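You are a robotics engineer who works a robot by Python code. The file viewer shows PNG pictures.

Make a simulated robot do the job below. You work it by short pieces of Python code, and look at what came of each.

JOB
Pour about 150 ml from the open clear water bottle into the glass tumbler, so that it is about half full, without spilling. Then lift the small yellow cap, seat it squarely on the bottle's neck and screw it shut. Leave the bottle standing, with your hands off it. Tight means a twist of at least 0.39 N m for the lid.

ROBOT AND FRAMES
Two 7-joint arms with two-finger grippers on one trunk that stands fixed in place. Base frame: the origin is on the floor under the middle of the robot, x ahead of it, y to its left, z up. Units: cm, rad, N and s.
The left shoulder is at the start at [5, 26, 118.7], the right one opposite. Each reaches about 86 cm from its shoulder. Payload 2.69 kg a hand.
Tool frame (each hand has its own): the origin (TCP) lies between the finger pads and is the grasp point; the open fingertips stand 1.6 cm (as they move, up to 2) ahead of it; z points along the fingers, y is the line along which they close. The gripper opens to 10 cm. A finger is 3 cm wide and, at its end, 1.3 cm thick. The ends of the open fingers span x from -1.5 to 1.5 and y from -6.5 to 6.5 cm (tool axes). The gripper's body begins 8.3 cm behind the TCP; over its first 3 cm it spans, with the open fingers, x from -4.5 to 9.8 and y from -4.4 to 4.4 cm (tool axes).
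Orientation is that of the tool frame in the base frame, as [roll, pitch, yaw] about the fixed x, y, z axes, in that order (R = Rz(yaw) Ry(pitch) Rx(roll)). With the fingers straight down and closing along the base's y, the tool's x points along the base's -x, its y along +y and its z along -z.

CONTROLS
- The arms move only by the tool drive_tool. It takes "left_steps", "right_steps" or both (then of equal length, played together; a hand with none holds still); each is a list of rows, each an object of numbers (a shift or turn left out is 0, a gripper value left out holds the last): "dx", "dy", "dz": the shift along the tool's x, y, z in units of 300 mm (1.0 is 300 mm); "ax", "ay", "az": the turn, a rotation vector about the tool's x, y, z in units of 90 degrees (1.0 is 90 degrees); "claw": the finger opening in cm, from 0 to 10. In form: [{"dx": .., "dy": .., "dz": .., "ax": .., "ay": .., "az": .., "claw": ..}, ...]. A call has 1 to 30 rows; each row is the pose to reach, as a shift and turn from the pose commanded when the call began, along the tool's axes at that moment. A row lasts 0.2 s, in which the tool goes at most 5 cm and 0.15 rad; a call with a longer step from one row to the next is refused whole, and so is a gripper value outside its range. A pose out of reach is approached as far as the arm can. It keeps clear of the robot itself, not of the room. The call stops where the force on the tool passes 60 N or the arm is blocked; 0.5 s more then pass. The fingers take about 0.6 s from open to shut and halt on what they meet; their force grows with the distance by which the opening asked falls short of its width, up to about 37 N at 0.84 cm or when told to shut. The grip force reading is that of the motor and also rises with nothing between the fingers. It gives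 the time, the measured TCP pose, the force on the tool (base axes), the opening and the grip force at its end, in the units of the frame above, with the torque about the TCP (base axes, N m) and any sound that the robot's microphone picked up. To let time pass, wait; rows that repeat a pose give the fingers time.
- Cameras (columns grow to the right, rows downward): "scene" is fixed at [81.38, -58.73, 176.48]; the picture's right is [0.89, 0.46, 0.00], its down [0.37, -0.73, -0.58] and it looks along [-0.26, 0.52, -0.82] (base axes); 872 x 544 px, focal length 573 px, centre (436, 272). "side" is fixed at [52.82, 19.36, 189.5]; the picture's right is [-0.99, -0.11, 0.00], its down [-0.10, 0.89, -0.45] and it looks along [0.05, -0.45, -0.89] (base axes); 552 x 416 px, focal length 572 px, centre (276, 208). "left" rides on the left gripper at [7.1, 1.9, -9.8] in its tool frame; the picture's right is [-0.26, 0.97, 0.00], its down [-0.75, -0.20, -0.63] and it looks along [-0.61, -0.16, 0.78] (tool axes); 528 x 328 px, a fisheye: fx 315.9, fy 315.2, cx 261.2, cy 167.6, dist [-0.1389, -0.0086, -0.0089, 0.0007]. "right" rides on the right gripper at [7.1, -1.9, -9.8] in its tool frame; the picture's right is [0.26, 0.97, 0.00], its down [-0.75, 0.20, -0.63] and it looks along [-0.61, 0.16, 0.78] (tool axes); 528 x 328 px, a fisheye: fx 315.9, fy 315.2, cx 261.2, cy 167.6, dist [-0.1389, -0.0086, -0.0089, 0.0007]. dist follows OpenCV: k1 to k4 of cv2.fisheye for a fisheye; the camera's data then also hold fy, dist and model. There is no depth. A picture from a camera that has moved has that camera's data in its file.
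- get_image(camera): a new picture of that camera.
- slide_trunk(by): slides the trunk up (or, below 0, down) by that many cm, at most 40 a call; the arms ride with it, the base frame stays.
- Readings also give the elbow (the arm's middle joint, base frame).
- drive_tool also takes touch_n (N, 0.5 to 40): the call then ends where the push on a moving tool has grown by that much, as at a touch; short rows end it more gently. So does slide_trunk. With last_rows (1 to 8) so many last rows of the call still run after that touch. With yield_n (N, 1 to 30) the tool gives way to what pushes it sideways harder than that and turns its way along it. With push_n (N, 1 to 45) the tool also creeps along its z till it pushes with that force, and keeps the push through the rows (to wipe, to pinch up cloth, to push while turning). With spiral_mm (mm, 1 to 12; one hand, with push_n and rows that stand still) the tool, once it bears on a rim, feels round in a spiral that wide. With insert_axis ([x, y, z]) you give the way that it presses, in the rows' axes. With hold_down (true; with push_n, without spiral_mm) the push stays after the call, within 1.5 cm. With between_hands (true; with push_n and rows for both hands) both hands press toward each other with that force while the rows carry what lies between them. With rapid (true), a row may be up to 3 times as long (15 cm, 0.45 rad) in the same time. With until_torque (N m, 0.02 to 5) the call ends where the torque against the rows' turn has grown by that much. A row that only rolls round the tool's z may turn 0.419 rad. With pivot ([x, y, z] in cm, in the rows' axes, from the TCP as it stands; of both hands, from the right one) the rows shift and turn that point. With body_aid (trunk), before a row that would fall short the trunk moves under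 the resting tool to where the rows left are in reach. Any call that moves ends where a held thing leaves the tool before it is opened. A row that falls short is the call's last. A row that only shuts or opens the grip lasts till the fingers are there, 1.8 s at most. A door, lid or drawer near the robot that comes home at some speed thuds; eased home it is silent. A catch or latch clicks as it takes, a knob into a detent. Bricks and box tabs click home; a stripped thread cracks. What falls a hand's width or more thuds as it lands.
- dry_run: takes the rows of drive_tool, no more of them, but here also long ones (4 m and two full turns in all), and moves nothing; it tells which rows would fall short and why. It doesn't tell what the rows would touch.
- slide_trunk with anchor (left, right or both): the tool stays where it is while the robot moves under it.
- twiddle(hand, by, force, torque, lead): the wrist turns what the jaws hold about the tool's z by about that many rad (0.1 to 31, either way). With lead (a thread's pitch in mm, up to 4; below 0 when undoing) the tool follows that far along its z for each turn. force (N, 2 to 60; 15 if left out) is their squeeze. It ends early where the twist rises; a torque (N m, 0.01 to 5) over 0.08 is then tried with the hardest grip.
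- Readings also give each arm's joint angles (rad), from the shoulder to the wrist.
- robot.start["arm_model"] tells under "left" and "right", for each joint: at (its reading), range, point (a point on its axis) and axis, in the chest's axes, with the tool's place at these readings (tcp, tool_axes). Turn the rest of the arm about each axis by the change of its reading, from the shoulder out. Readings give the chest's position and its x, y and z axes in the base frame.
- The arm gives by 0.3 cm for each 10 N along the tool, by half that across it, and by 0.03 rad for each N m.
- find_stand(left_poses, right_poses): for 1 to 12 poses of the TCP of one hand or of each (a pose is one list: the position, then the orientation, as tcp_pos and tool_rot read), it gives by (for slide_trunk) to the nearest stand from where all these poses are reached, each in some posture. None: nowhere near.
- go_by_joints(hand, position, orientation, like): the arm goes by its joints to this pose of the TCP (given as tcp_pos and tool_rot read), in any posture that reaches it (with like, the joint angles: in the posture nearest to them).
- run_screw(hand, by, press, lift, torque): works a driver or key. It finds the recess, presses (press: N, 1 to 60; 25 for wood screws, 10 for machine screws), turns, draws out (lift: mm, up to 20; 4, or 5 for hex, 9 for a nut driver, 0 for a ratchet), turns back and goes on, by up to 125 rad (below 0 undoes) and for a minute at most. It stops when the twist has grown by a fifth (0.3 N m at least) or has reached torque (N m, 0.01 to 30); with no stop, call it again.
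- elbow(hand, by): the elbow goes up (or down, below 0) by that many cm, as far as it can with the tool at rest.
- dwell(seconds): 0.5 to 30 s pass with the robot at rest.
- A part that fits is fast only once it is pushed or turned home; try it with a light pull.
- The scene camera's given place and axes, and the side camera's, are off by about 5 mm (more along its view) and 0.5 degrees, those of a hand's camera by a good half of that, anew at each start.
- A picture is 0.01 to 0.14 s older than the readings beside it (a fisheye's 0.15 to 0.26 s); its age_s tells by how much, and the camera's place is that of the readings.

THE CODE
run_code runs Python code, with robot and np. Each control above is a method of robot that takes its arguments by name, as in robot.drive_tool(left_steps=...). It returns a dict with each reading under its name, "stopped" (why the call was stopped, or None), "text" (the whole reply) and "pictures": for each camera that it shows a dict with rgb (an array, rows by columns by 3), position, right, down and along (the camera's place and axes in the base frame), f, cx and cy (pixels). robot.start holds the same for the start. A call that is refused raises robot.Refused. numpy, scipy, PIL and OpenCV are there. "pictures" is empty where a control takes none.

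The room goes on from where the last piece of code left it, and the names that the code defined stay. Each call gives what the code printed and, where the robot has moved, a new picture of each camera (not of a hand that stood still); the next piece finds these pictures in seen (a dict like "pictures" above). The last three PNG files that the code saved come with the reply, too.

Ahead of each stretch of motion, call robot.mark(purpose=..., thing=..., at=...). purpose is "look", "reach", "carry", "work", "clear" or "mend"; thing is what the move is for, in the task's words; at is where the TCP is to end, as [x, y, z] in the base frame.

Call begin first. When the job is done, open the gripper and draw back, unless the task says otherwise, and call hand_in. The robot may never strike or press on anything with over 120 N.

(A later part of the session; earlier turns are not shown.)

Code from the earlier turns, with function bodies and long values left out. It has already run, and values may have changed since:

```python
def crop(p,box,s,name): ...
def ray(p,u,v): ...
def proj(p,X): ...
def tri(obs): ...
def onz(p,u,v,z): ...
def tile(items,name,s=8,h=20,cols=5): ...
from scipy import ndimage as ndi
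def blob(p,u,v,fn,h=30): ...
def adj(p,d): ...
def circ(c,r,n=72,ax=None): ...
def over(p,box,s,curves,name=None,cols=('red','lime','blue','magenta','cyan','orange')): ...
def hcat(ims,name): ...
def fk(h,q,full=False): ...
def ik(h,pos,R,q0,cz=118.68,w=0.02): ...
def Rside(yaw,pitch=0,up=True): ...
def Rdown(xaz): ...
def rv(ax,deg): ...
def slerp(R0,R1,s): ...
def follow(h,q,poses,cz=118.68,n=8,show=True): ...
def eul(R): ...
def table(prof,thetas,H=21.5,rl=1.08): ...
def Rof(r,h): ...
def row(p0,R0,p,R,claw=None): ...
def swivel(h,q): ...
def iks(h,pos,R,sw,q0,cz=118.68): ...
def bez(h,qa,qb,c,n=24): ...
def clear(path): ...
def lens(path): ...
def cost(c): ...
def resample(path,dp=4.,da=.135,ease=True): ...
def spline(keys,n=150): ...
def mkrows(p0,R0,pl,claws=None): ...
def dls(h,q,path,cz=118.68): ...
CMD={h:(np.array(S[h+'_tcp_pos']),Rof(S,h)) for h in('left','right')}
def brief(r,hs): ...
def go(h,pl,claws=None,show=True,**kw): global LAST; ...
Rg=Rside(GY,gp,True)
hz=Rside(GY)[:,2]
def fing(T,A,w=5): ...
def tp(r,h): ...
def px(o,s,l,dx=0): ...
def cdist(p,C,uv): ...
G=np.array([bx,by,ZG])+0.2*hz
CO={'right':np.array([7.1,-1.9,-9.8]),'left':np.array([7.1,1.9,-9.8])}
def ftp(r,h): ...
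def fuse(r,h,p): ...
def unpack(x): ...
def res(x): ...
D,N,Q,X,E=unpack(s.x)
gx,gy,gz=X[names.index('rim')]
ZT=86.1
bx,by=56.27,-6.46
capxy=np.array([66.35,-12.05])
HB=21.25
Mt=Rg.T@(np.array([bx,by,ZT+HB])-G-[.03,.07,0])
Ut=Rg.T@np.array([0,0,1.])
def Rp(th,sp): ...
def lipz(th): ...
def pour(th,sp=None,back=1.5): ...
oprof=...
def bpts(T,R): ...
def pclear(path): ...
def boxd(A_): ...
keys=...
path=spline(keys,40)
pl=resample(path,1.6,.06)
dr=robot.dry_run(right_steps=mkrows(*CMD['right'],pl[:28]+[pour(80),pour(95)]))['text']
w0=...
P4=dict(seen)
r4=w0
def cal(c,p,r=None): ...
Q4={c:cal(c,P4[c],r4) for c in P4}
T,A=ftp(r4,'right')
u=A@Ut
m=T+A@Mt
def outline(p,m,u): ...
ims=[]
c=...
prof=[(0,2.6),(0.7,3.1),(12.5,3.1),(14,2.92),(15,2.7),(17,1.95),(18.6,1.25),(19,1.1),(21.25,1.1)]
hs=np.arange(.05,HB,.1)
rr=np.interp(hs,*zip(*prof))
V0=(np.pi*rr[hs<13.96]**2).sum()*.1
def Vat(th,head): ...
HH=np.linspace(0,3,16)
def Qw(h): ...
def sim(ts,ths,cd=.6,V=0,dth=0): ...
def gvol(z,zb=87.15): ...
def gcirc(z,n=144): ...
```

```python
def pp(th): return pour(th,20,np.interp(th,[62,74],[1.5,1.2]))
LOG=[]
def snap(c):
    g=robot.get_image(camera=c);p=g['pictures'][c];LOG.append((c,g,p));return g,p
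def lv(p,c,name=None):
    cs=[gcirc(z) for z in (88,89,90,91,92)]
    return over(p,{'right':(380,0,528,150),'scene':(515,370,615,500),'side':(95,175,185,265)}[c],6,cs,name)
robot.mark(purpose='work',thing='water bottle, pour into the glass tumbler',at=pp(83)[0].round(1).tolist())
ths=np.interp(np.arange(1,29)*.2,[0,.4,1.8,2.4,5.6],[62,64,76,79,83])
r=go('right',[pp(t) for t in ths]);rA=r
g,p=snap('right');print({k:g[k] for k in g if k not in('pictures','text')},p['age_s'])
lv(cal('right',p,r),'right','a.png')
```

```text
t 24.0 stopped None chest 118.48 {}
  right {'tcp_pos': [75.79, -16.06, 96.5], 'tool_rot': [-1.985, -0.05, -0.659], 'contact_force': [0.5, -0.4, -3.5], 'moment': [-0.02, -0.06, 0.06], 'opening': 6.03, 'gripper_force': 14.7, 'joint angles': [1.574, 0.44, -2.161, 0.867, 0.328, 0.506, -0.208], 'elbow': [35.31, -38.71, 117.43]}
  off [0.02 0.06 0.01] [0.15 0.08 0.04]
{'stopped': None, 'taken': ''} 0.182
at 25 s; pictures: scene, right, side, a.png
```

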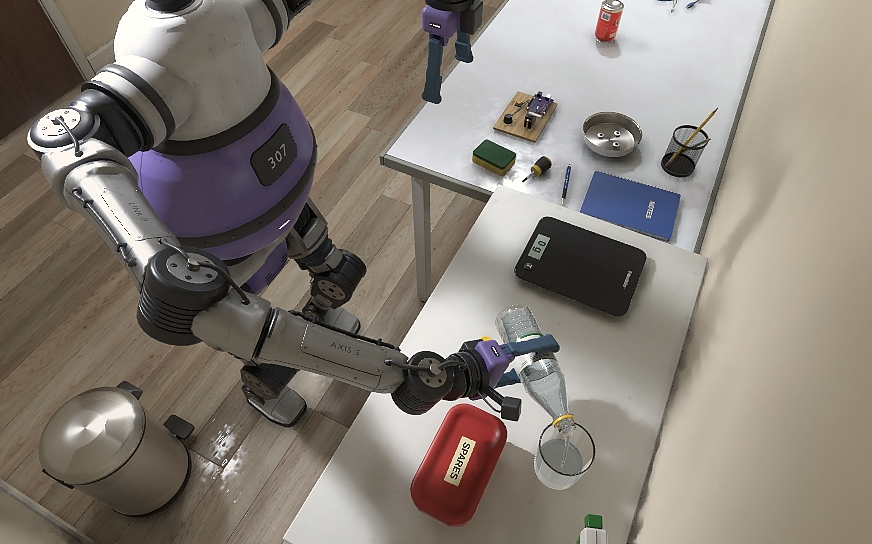

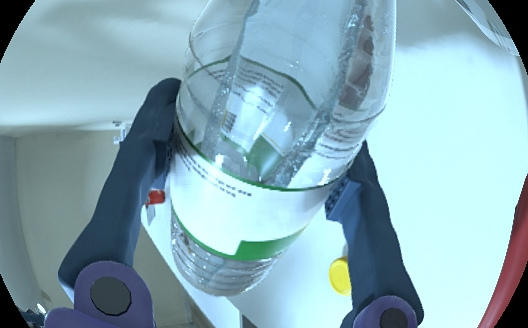

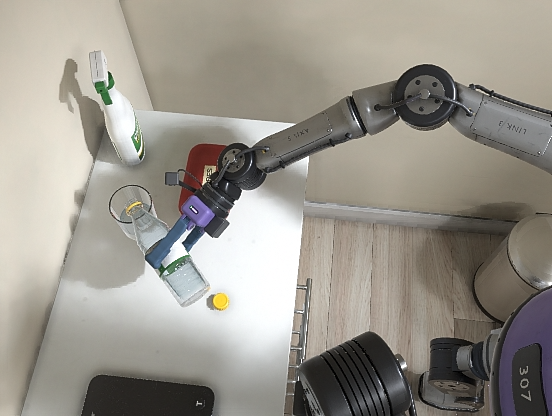

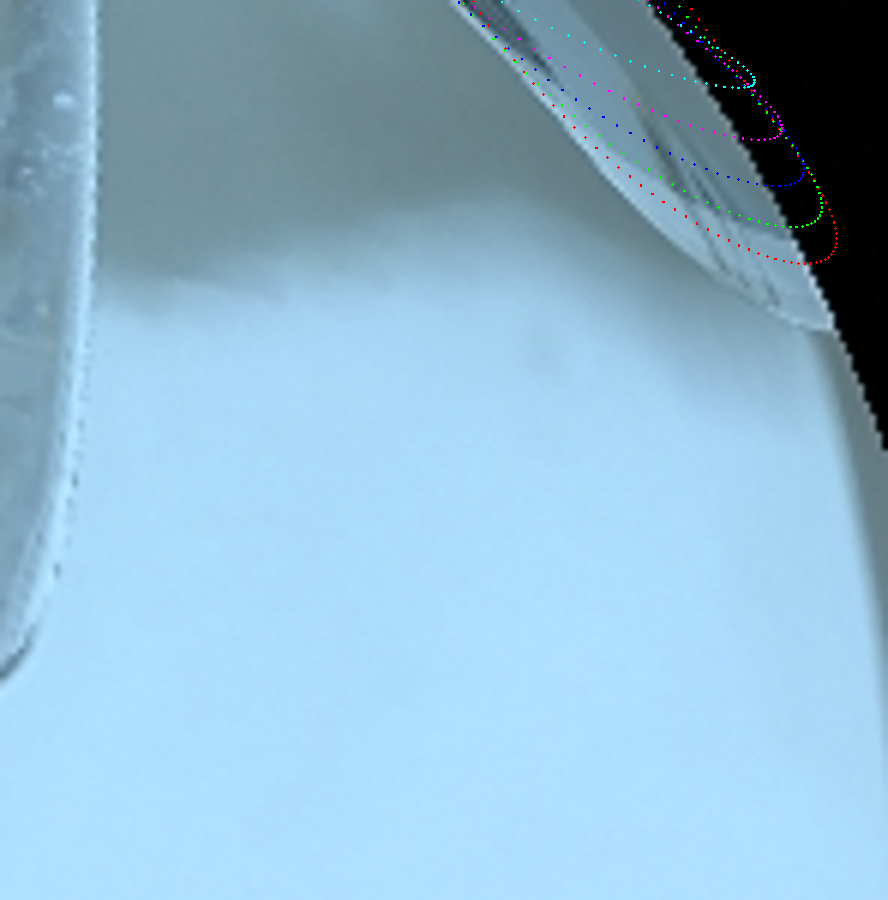

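```python
P5=dict(seen)
zs=np.arange(87.6,93,.05)
EDG=[]
for z in zs:
    c=proj(Q['scene'],gcirc(z,120)[:-1]);n=c-c.mean(0);n/=np.linalg.norm(n,axis=1)[:,None];EDG.append((c-1.6*n-.5,c+1.2*n-.5))
EDG=np.array(EDG)
def level(p):
    a=p['rgb'][400:510,510:620].astype(float);b=(a[...,2]-a[...,0])/(a[...,2]+a[...,0]+40)
    v=ndi.map_coordinates(b,[EDG[...,1]-400,EDG[...,0]-510],order=1);sc=ndi.gaussian_filter1d((v[:,0]-v[:,1]).mean(1),2)
    return zs[sc.argmax()],sc.max(),sc
z,scm,sc=level(P5['scene']);print(z,gvol(z),scm,sc[::6].round(3))
p=cal('scene',P5['scene'])
hcat([over(p,(515,390,615,500),7,[]),over(p,(515,390,615,500),7,[gcirc(z,72)])],'a.png')
over(cal('right',P5['right'],rA),(440,0,528,70),8,[gcirc(z_) for z_ in (88,89,90,91,92)],'b.png')
```

```text
89.1999999999999 74.6989565450411 0.028685859787339486 [-0.001  0.001  0.006  0.015  0.023  0.028  0.027  0.019  0.011  0.004
 -0.    -0.002 -0.003 -0.002 -0.002 -0.001 -0.002 -0.001 -0.001]
at 25 s; pictures: a.png, b.png
```

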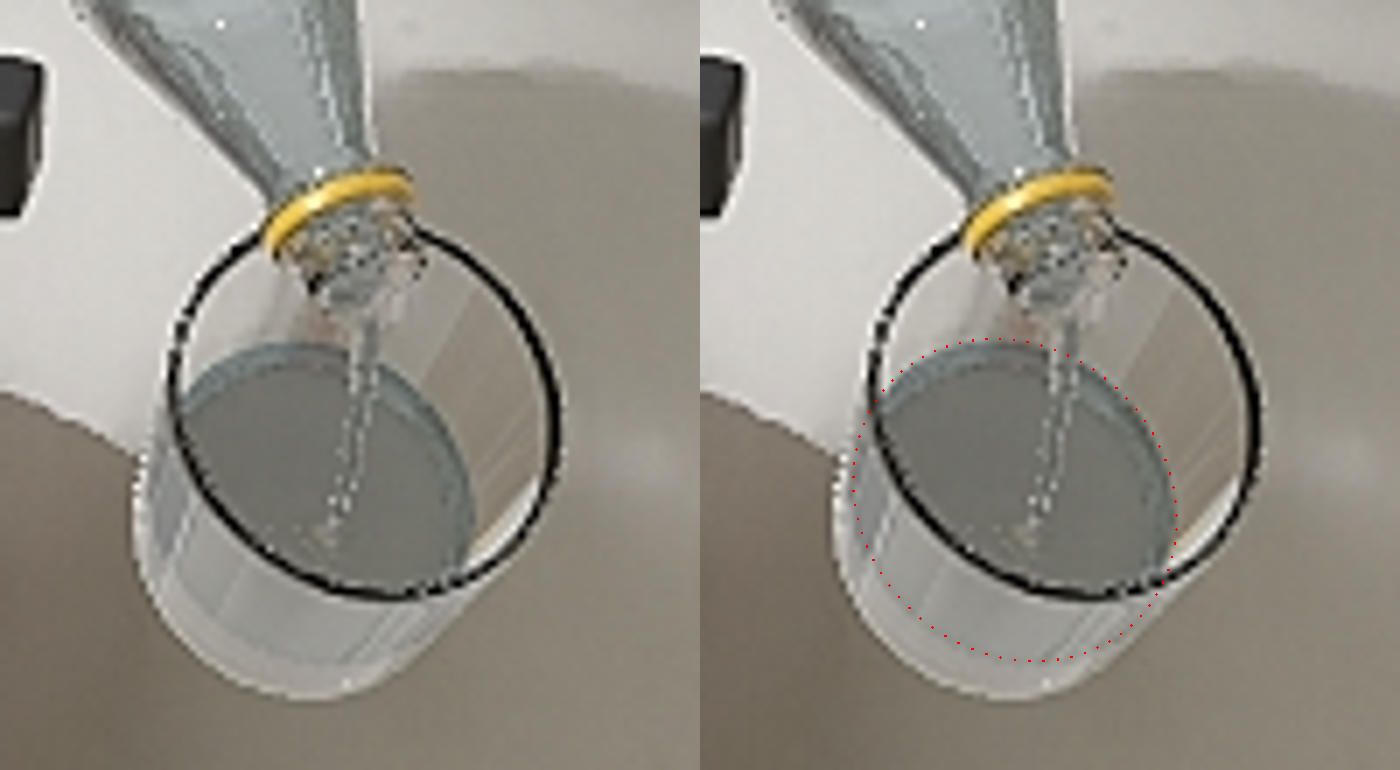

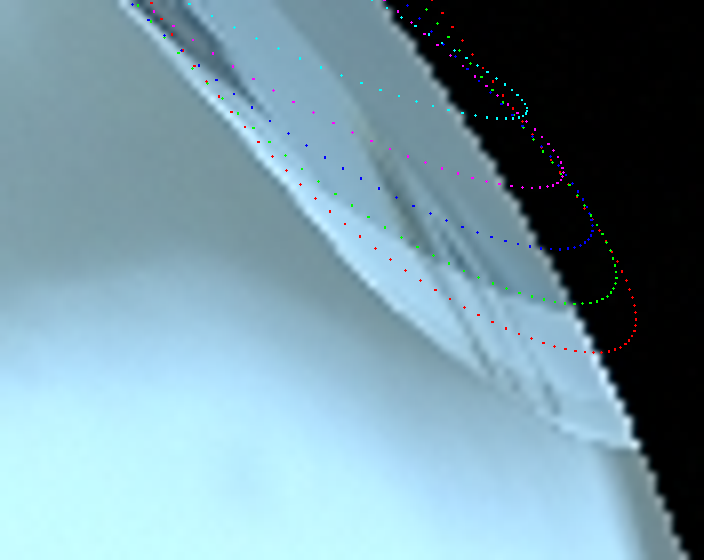

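```python
r=go('right',[pp(t) for t in np.linspace(83,85.5,11)[1:]],show=False);print(r['t'])
Vs=[]
for i in range(18):
    g,p=snap('scene');z,scm,_=level(p);V=gvol(z-.12);Vs.append(V)
    fl=np.clip((Vs[-1]-Vs[-3])/2,1.5,6) if len(Vs)>2 else 5
    if V+1.8*fl>=149: break
r=go('right',[pp(t) for t in (84,81,77.5,74,71,68,65.5,63.5,62.4,62)])
print(np.round(Vs))
w1=robot.dwell(seconds=3);brief(w1,['right'])
g,p=snap('scene');z,scm,_=level(p);print(z,gvol(z))
p=cal('scene',p);hcat([over(p,(515,390,615,500),7,[]),over(p,(515,390,615,500),7,[gcirc(z,72)])],'a.png')
g,p=snap('right');lv(cal('right',p,w1),'right','b.png')
```

```text
31.2
t 37.3 stopped None chest 118.48 {}
  right {'tcp_pos': [76.29, -16.56, 96.07], 'tool_rot': [-2.051, -0.412, -0.645], 'contact_force': [-0.9, 0.0, -2.4], 'moment': [-0.09, -0.06, 0.01], 'opening': 6.0, 'gripper_force': 14.5, 'joint angles': [1.567, 0.485, -2.084, 0.998, 0.202, 0.246, -0.48], 'elbow': [35.06, -39.81, 117.32]}
  off [0.04 0.07 0.07] [-0.01  0.16 -0.06]
[122. 130. 136. 140. 142. 146.]
t 40.3 stopped None chest 118.48 {}
  right {'tcp_pos': [76.2, -16.51, 95.9], 'tool_rot': [-2.051, -0.412, -0.645], 'contact_force': [0.6, 0.0, -3.2], 'mean force': [0.06, 0.03, -2.63], 'moment': [-0.06, -0.05, -0.05], 'opening': 6.0, 'gripper_force': 14.5, 'joint angles': [1.567, 0.487, -2.082, 1.002, 0.202, 0.246, -0.482], 'elbow': [35.06, -39.81, 117.32]}
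91.19999999999979 152.34716434778406
at 40 s; pictures: scene, right, side, a.png, b.png
```

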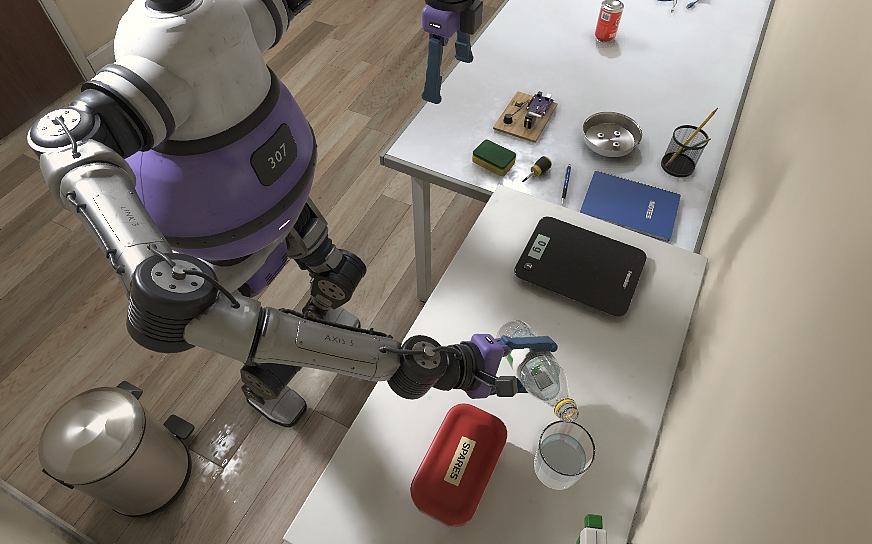

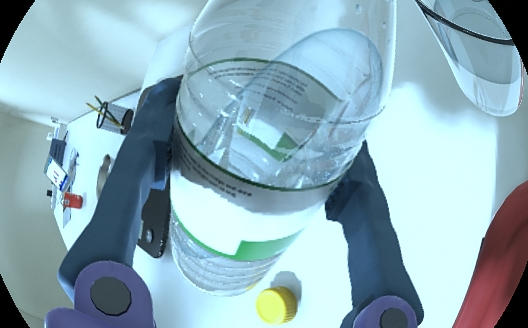

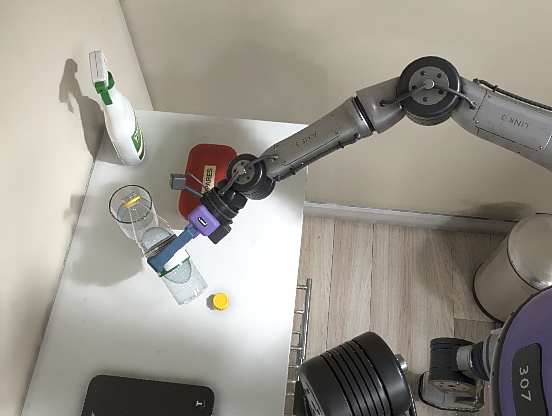

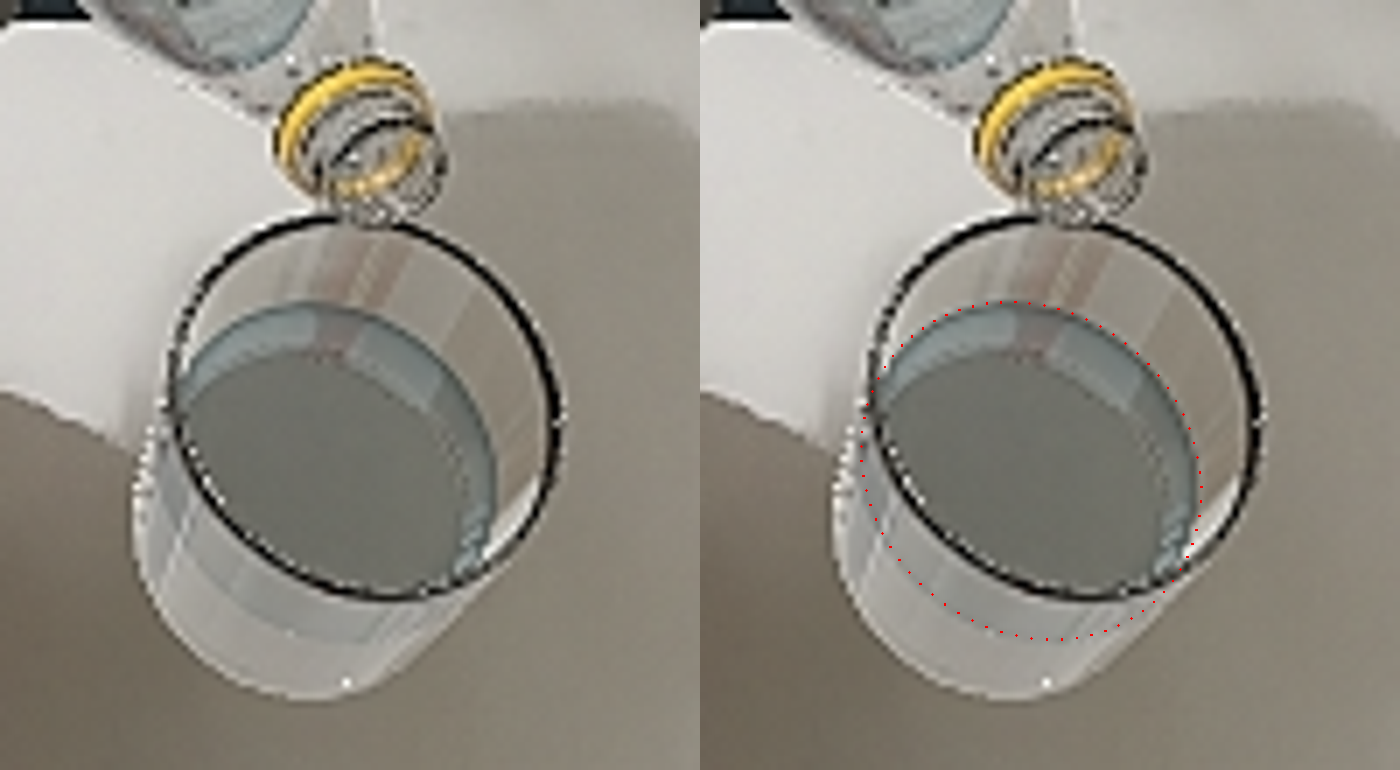

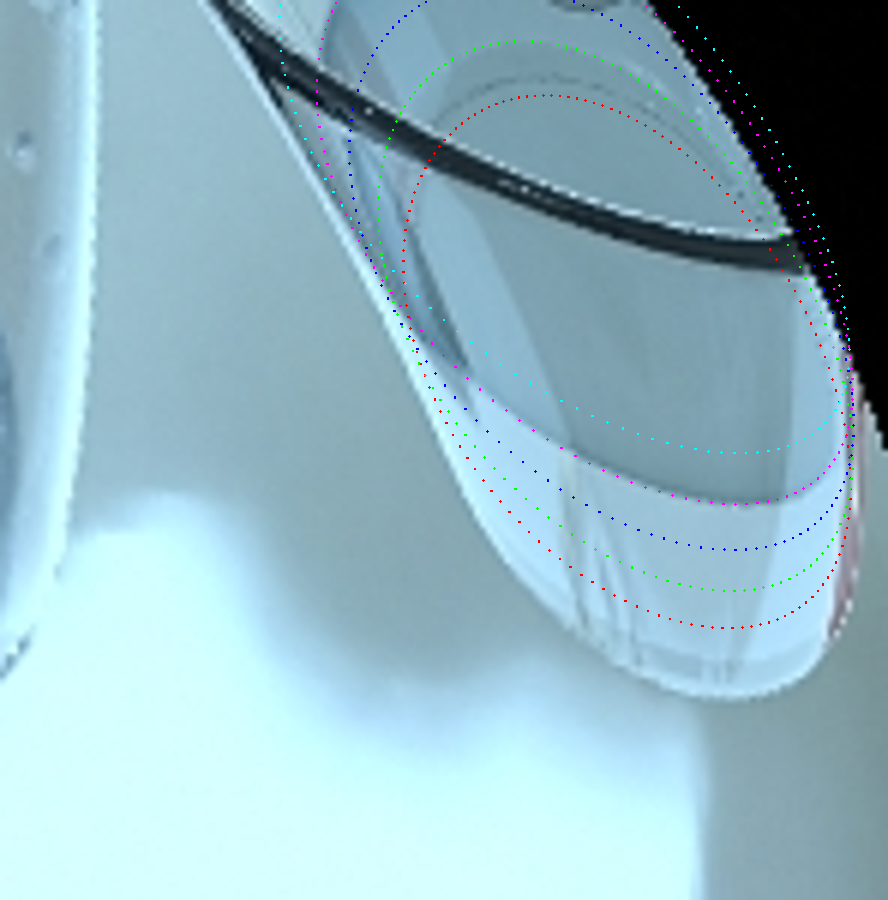

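```python
B=np.array([57.8,-3.8]);G2=G+[B[0]-bx,B[1]-by,0]
keys=[CMD['right'],pour(55,25),(np.array([72.8,-14.2,100.8]),Rp(37,45)),(np.array([64.5,-7.5,101.0]),Rp(13,67)),(G2+[.7,-.3,3.6],Rp(.6,74.7)),(G2+[0,0,.6],Rg)]
path=spline(keys,50);c=pclear(path[:38]);pl=resample(path,2,.08)
dr=robot.dry_run(right_steps=mkrows(*CMD['right'],pl))['text'];print(c,pclear(path[38:]),len(pl),dr)
if c['box']>1.9 and dr.startswith('every'):
    robot.mark(purpose='carry',thing='water bottle',at=G2.round(1).tolist())
    r=go('right',pl)
    r=go('right',[(G2+[0,0,z_],Rg) for z_ in (.42,.26,.12,0,-.08)],touch_n=3)
```

```text
{'table': np.float64(3.2841032931021914), 'glass': np.float64(2.4987911377762138), 'cap': np.float64(3.3340508177879804), 'box': np.float64(2.0301034229407042)} {'table': np.float64(0.6000000000000085), 'glass': np.float64(18.699666725056804), 'cap': np.float64(4.844010433327888), 'box': np.float64(6.34089504216204)} 23 every row is in reach
t 45.3 stopped None chest 118.63 {}
  right {'tcp_pos': [57.87, -3.7, 95.47], 'tool_rot': [-3.132, -1.393, 1.3], 'contact_force': [0.2, -0.9, -2.4], 'moment': [-0.01, 0.0, -0.03], 'opening': 6.0, 'gripper_force': 14.2, 'joint angles': [1.136, 0.649, -1.501, 1.438, -0.257, 0.489, -1.738], 'elbow': [30.22, -44.42, 107.27]}
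  off [-0.   -0.07 -0.13] [-0.16  0.14  0.03]
t 47.0 stopped stopped in row 5 (right hand): the force on the tool changed by as much as was asked; the commanded pose now lies on the row's line, as far along as the tool got chest 118.63 {}
  right {'tcp_pos': [57.88, -3.64, 94.99], 'tool_rot': [-3.124, -1.395, 1.298], 'contact_force': [0.6, -1.4, -0.4], 'moment': [0.06, 0.03, -0.02], 'opening': 6.0, 'gripper_force': 13.8, 'joint angles': [1.122, 0.642, -1.494, 1.424, -0.257, 0.496, -1.747], 'elbow': [30.12, -44.11, 106.93]}
  off [ 0.01 -0.01  0.07] [-0.02  0.19  0.36]
at 47 s; pictures: scene, right, side
```

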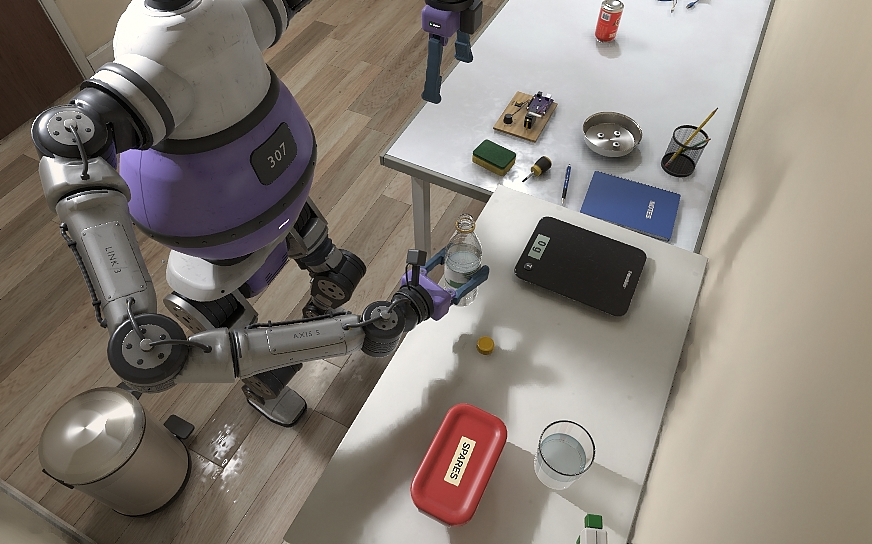

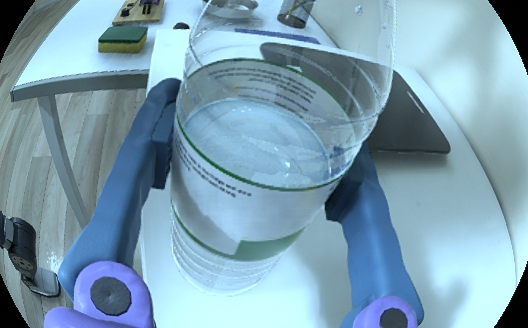

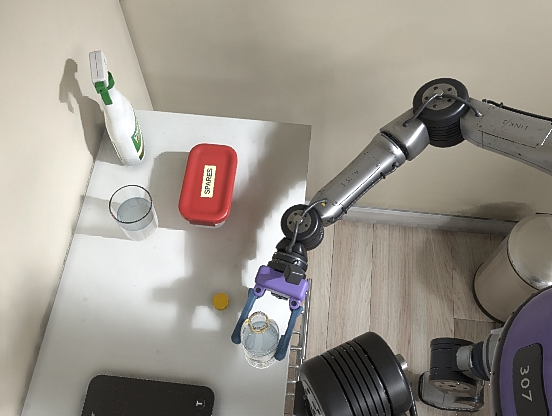

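```python
P6=dict(seen);r6=r;Q6={c:cal(c,P6[c],r6) for c in P6}
T,A=ftp(r6,'right');m=T+A@Mt;print('mouth',m)
over(Q6['right'],(160,40,400,220),4,[circ([*B,z],3.0) for z in (94.5,95,95.5)]+[circ([*B,97.3],3.23)],'a.png')
hcat([over(Q6['scene'],(480,350,640,520),4,[]),over(Q6['side'],(80,160,230,320),4.3,[])],'b.png')
def hpts(w,h='right'):
    sg=1 if h=='right' else -1
    return np.array([[x,k*(w/2+1.5),z] for x in(-1.5,1.5) for k in(-1,1) for z in(1.8,-2)]+[[x,k*w/2,1.5] for x in(-1.5,1.5) for k in(-1,1)]+[[x,y,z] for x in(-4.5,0,4.5) for y in(-4.4,0,4.4) for z in(-8.3,-11,-14)]+[[x,sg*y,z] for x in(7,9.8) for y in(-4.4,-2,.5) for z in(-8.3,-13)]+[[x,y,z] for x in(-5.5,0,5.5) for y in(-5.5,0,5.5) for z in(-17,-23)])
def rclear(path,ws,h='right'):
    out=[]
    for (T,A),w in zip(path,ws):
        H=T+hpts(w,h)@A.T;rb=np.interp(H[:,2]-ZT,*oprof.T)
        out.append((np.hypot(np.maximum(np.hypot(H[:,0]-B[0],H[:,1]-B[1])-rb,0),np.maximum(H[:,2]-107.4,0)).min(),boxd(H).min(),H[:,2].min()-ZT))
    return np.array(out)
AZ=205;Rc=Rdown(AZ);Pc=np.array([*capxy,93.5])
Tn,Rn=CMD['right']
keys=[(Tn,Rn),(Tn-3.5*hz+[0,0,.3],Rn),(Tn-8*hz+[0,0,1.6],slerp(Rn,Rc,.04)),(np.array([59.5,-15,98.5]),slerp(Rn,Rc,.4)),(np.array([64.5,-13.5,96.5]),slerp(Rn,Rc,.8)),(Pc,Rc)]
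pathR=spline(keys,60);plR=resample(pathR,3,.135);n=len(plR)
clR=list(np.interp(np.arange(n),[0,6,14],[9.5,9.5,5.5]))
print(n,rclear(plR,clR).round(1).T)
print(dls('right',r6['right_joint angles'],pathR)[::10].round(2))
extra=[(np.array([*capxy,88.2]),Rc),(np.array([*capxy,100]),Rc),(np.array([*B,113]),Rc),(np.array([*B,108.5]),Rc)]
print(robot.dry_run(right_steps=mkrows(Tn,Rn,(plR+extra)[-30:]))['text'])
LY=-70;RL=Rside(LY,10);hl=Rside(LY)[:,2];preL=np.array([*B,95.6])-8*hl
pathL=spline([CMD['left'],(preL+[-4,5,6],slerp(CMD['left'][1],RL,.75)),(preL,RL)],60);plL=resample(pathL)
print(len(plL),rclear(plL,[10]*len(plL),'left').min(0));print(dls('left',r6['left_joint angles'],pathL)[[0,20,40,59]].round(2))
print(robot.dry_run(left_steps=mkrows(*CMD['left'],plL+[(np.array([*B,95]),RL)]))['text'])
```

```text
mouth [ 57.79532475  -3.84932903 107.28839104]
23 [[1.5 1.6 2.8 4.5 6.1 7.  7.2 6.7 6.  5.3 4.7 4.2 3.9 3.8 3.8 3.8 3.8 3.8
  3.9 3.9 4.  4.1 4. ]
 [8.1 8.4 8.6 8.4 7.7 7.4 7.2 7.4 7.8 7.6 7.2 6.8 7.  7.6 8.2 8.  8.  8.2
  8.4 8.2 8.3 8.5 8.7]
 [5.9 6.1 6.8 7.8 8.8 9.  8.8 8.6 8.4 8.2 8.  8.  7.9 7.9 7.9 7.8 7.6 7.4
  7.  6.6 6.1 5.8 5.6]]
[[ 1.12  0.64 -1.49  1.42 -0.26  0.5  -1.75]
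 [ 1.22  0.87 -1.51  1.44 -0.35  0.85 -1.81]
 [ 1.37  0.71 -1.55  1.15 -0.53  1.23 -1.99]
 [ 1.48  0.43 -1.62  0.77 -0.72  1.51 -2.29]
 [ 1.55  0.19 -1.71  0.48 -0.91  1.64 -2.65]
 [ 1.58  0.09 -1.82  0.46 -1.09  1.57 -2.93]]
right hand would fall short: row 24 (row 24: joint 7 at its end (1 is at the shoulder); short by 5.3 cm and 0.017 rad; another posture of the arm reaches the last pose; with body_aid the robot looks for a place from which the rows are in reach)
19 [ 4.78966973 29.80309241  6.50964499]
[[ 2.24  0.4  -1.8   1.46 -0.97  1.69 -2.11]
 [ 2.    0.67 -1.83  1.6  -0.77  1.3  -1.77]
 [ 1.65  0.85 -1.82  1.7  -0.55  0.78 -1.65]
 [ 1.1   0.73 -1.51  1.63 -0.22  0.29 -1.78]]
every row is in reach
at 47 s; pictures: scene, side, a.png, b.png
```

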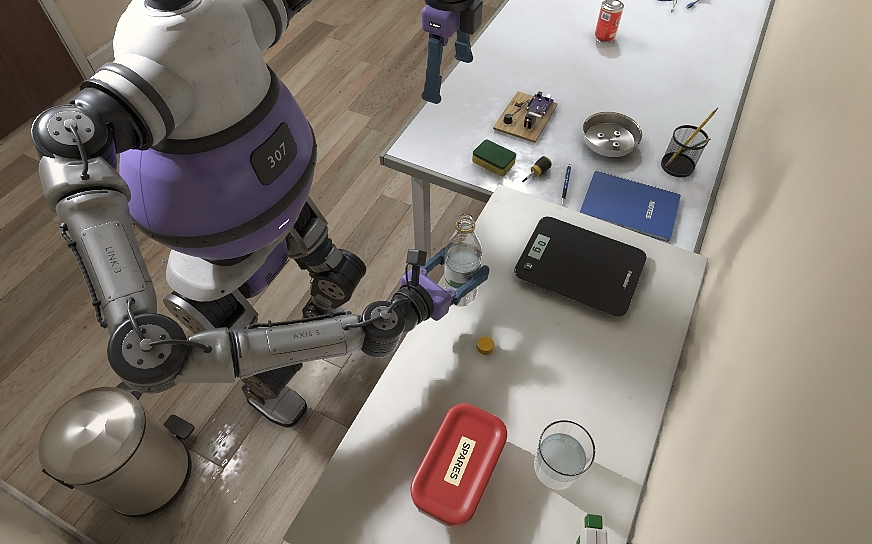

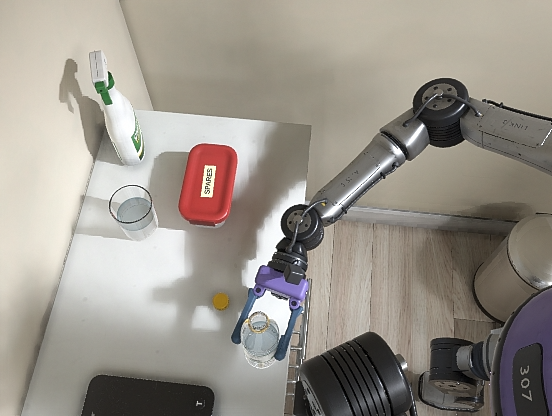

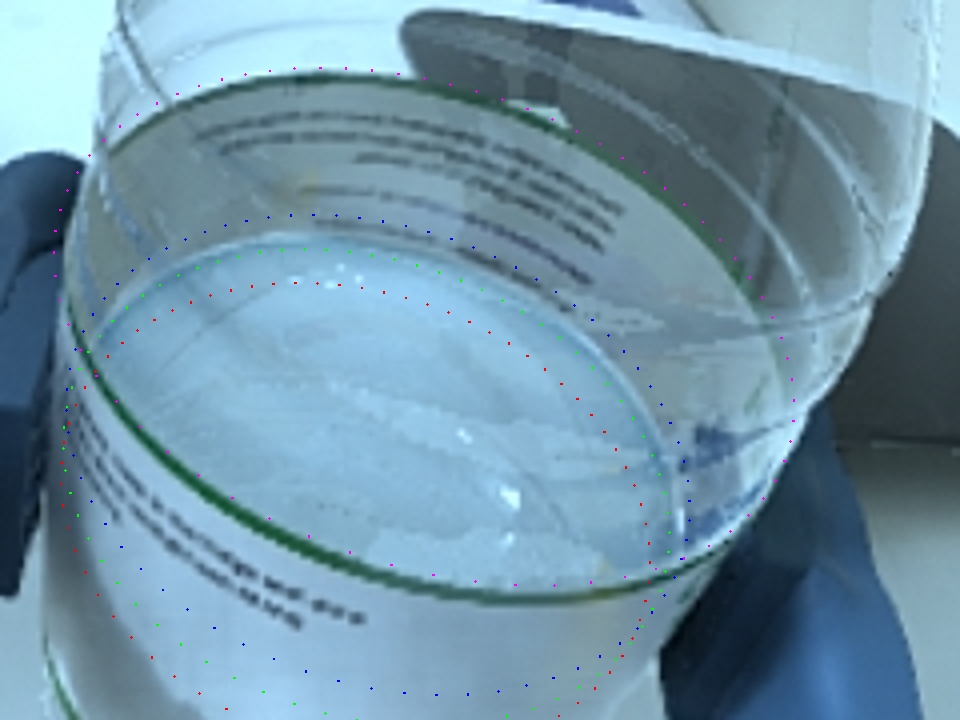

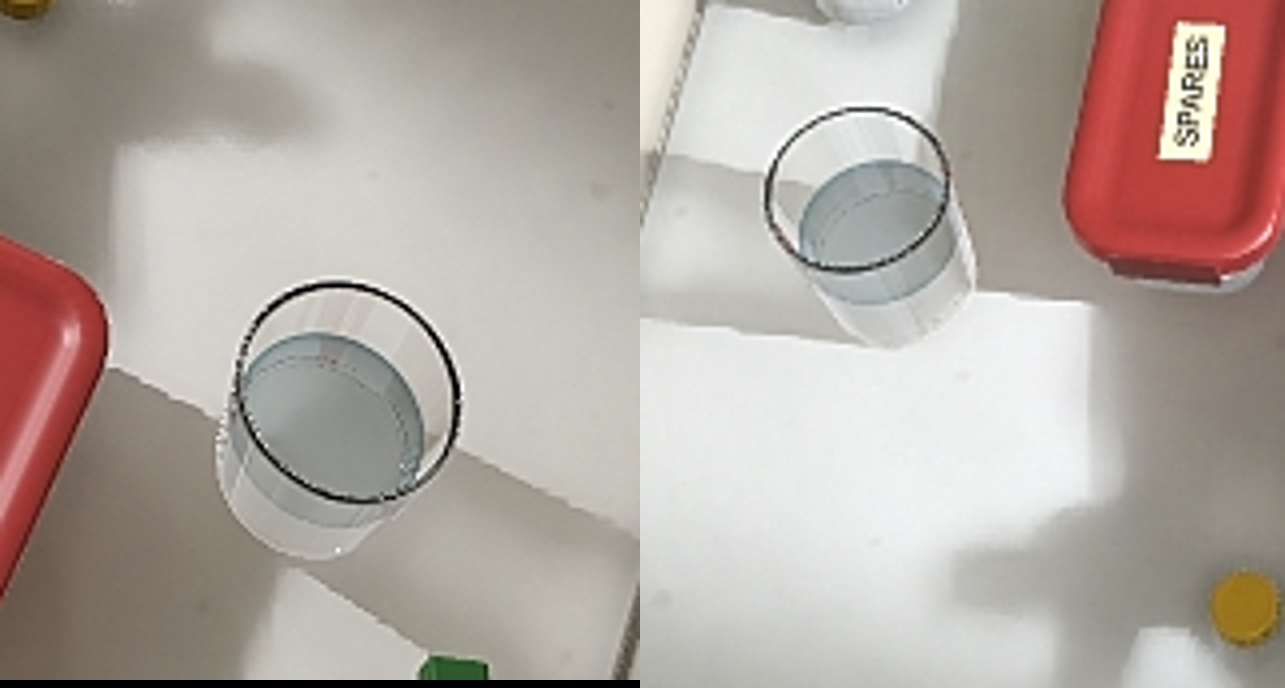

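```python
AZ=180;Rc=Rdown(AZ);Pc=np.array([*capxy,92.5])
keys=[(Tn,Rn),(Tn-3.5*hz+[0,0,.3],Rn),(Tn-8*hz+[0,0,1.6],slerp(Rn,Rc,.04)),(np.array([60,-15.5,98.3]),slerp(Rn,Rc,.4)),(np.array([64.8,-14,96]),slerp(Rn,Rc,.8)),(Pc,Rc)]
pathR=spline(keys,60);plR=resample(pathR,3,.135);n=len(plR)
clR=list(np.interp(np.arange(n),[0,6,14],[9.5,9.5,5.5]))
c=rclear(plR,clR);print(n,c.round(1).T)
extra=[(np.array([*capxy,88.2]),Rc),(np.array([*capxy,100]),Rc),(np.array([*B,113]),Rdown(195)),(np.array([*B,108.5]),Rdown(195))]
dr=robot.dry_run(right_steps=mkrows(Tn,Rn,(plR+extra)[-30:]))['text'];print(dr)
if dr.startswith('every') and c[4:,0].min()>2.8:
    robot.mark(purpose='clear',thing='water bottle',at=(Tn-8*hz).round(1).tolist())
    r=go('right',[(Tn,Rn)],[9.5],show=False)
    robot.mark(purpose='reach',thing='yellow cap',at=[*capxy.tolist(),88.2])
    r=go('right',plR,clR)
```

```text
21 [[1.5 1.6 2.8 4.5 6.2 7.1 7.2 7.  6.6 6.2 6.  5.8 5.7 5.6 5.5 5.4 5.3 5.1
  4.2 3.1 2.6]
 [8.1 8.4 8.7 8.6 7.9 7.4 7.2 7.3 7.9 7.8 7.9 7.7 7.8 7.9 7.6 7.4 7.4 7.7
  8.3 8.7 8.9]
 [5.9 6.1 6.8 7.9 8.9 9.  8.8 8.6 8.4 8.2 8.1 8.  7.9 7.8 7.7 7.3 6.8 6.1
  5.4 4.9 4.6]]
every row is in reach
at 47 s; pictures: scene, side
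```

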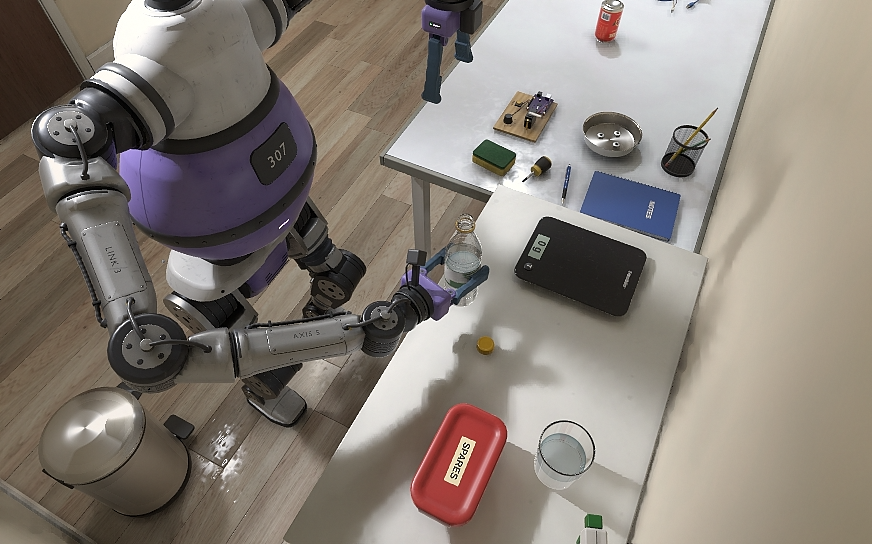

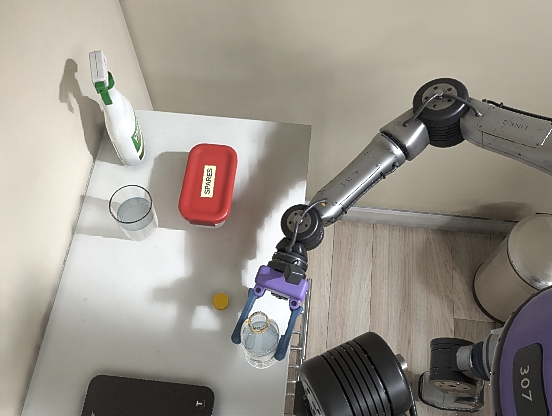

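```python
robot.mark(purpose='clear',thing='water bottle',at=Tn.round(1).tolist())
r=go('right',[(Tn,Rn)],[9.5],show=False)
robot.mark(purpose='reach',thing='yellow cap',at=[*capxy.tolist(),88.2])
r=go('right',plR,clR)
```

```text
t 52.2 stopped None chest 118.62 {}
  right {'tcp_pos': [66.27, -12.14, 92.62], 'tool_rot': [3.138, 0.0, 3.131], 'contact_force': [0.2, 0.0, -0.3], 'moment': [0.02, -0.01, -0.02], 'opening': 5.55, 'gripper_force': 0.0, 'joint angles': [1.588, 0.068, -1.927, 0.63, -1.269, 1.379, -2.602], 'elbow': [38.16, -26.59, 118.71]}
  off [-0.08 -0.09  0.12] [ 0.21 -0.   -0.61]
at 52 s; pictures: scene, right, side
```

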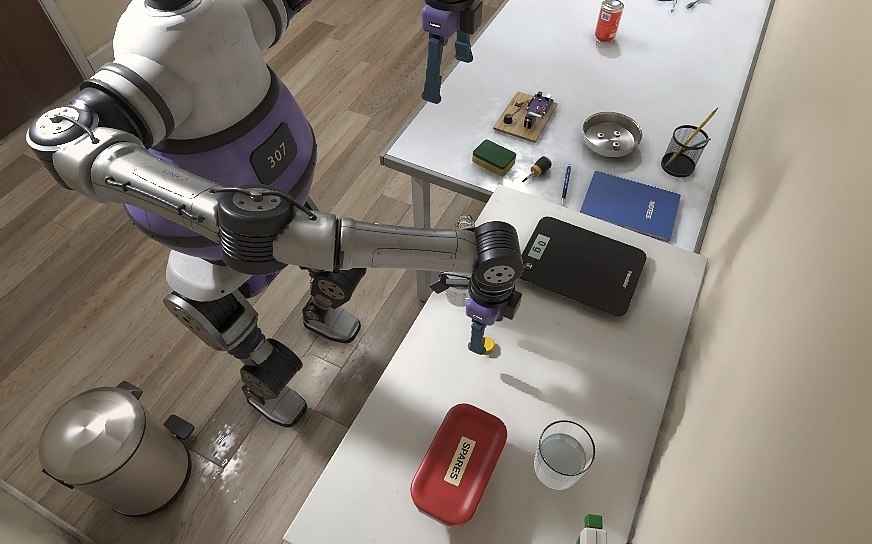

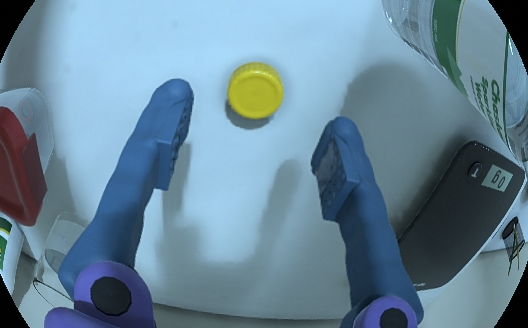

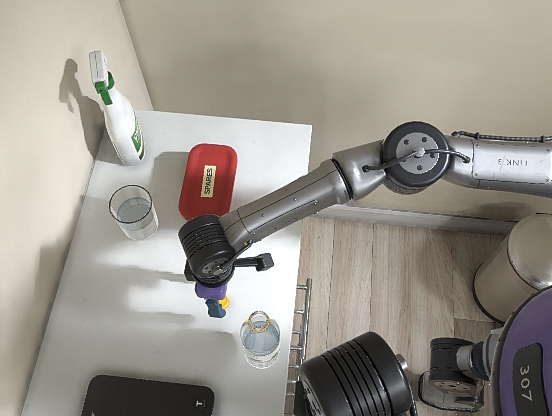

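```python
P7=dict(seen);r7=r;Q7={c:cal(c,P7[c],r7) for c in P7};print(ftp(r7,'right')[0])
T,A=ftp(r7,'right')
over(Q7['right'],(210,45,300,135),10,[circ([*capxy,86.1],1.53),circ([*capxy,87.3],1.5)],'a.png')
over(Q7['right'],(130,60,390,240),5,[],'b.png')
tipl=[T+np.array([[x,k*3.4,1.95] for x in np.linspace(-1.5,1.5,10)])@A.T for k in(-1,1)]
hcat([over(Q7['scene'],(455,305,510,365),12,tipl),over(Q7['side'],(195,275,290,375),8,tipl+[circ([*B,105.86],1.62)])],'c.png')
```

```text
[ 66.2309464  -12.10243167  92.51546332]
at 52 s; pictures: a.png, b.png, c.png
```

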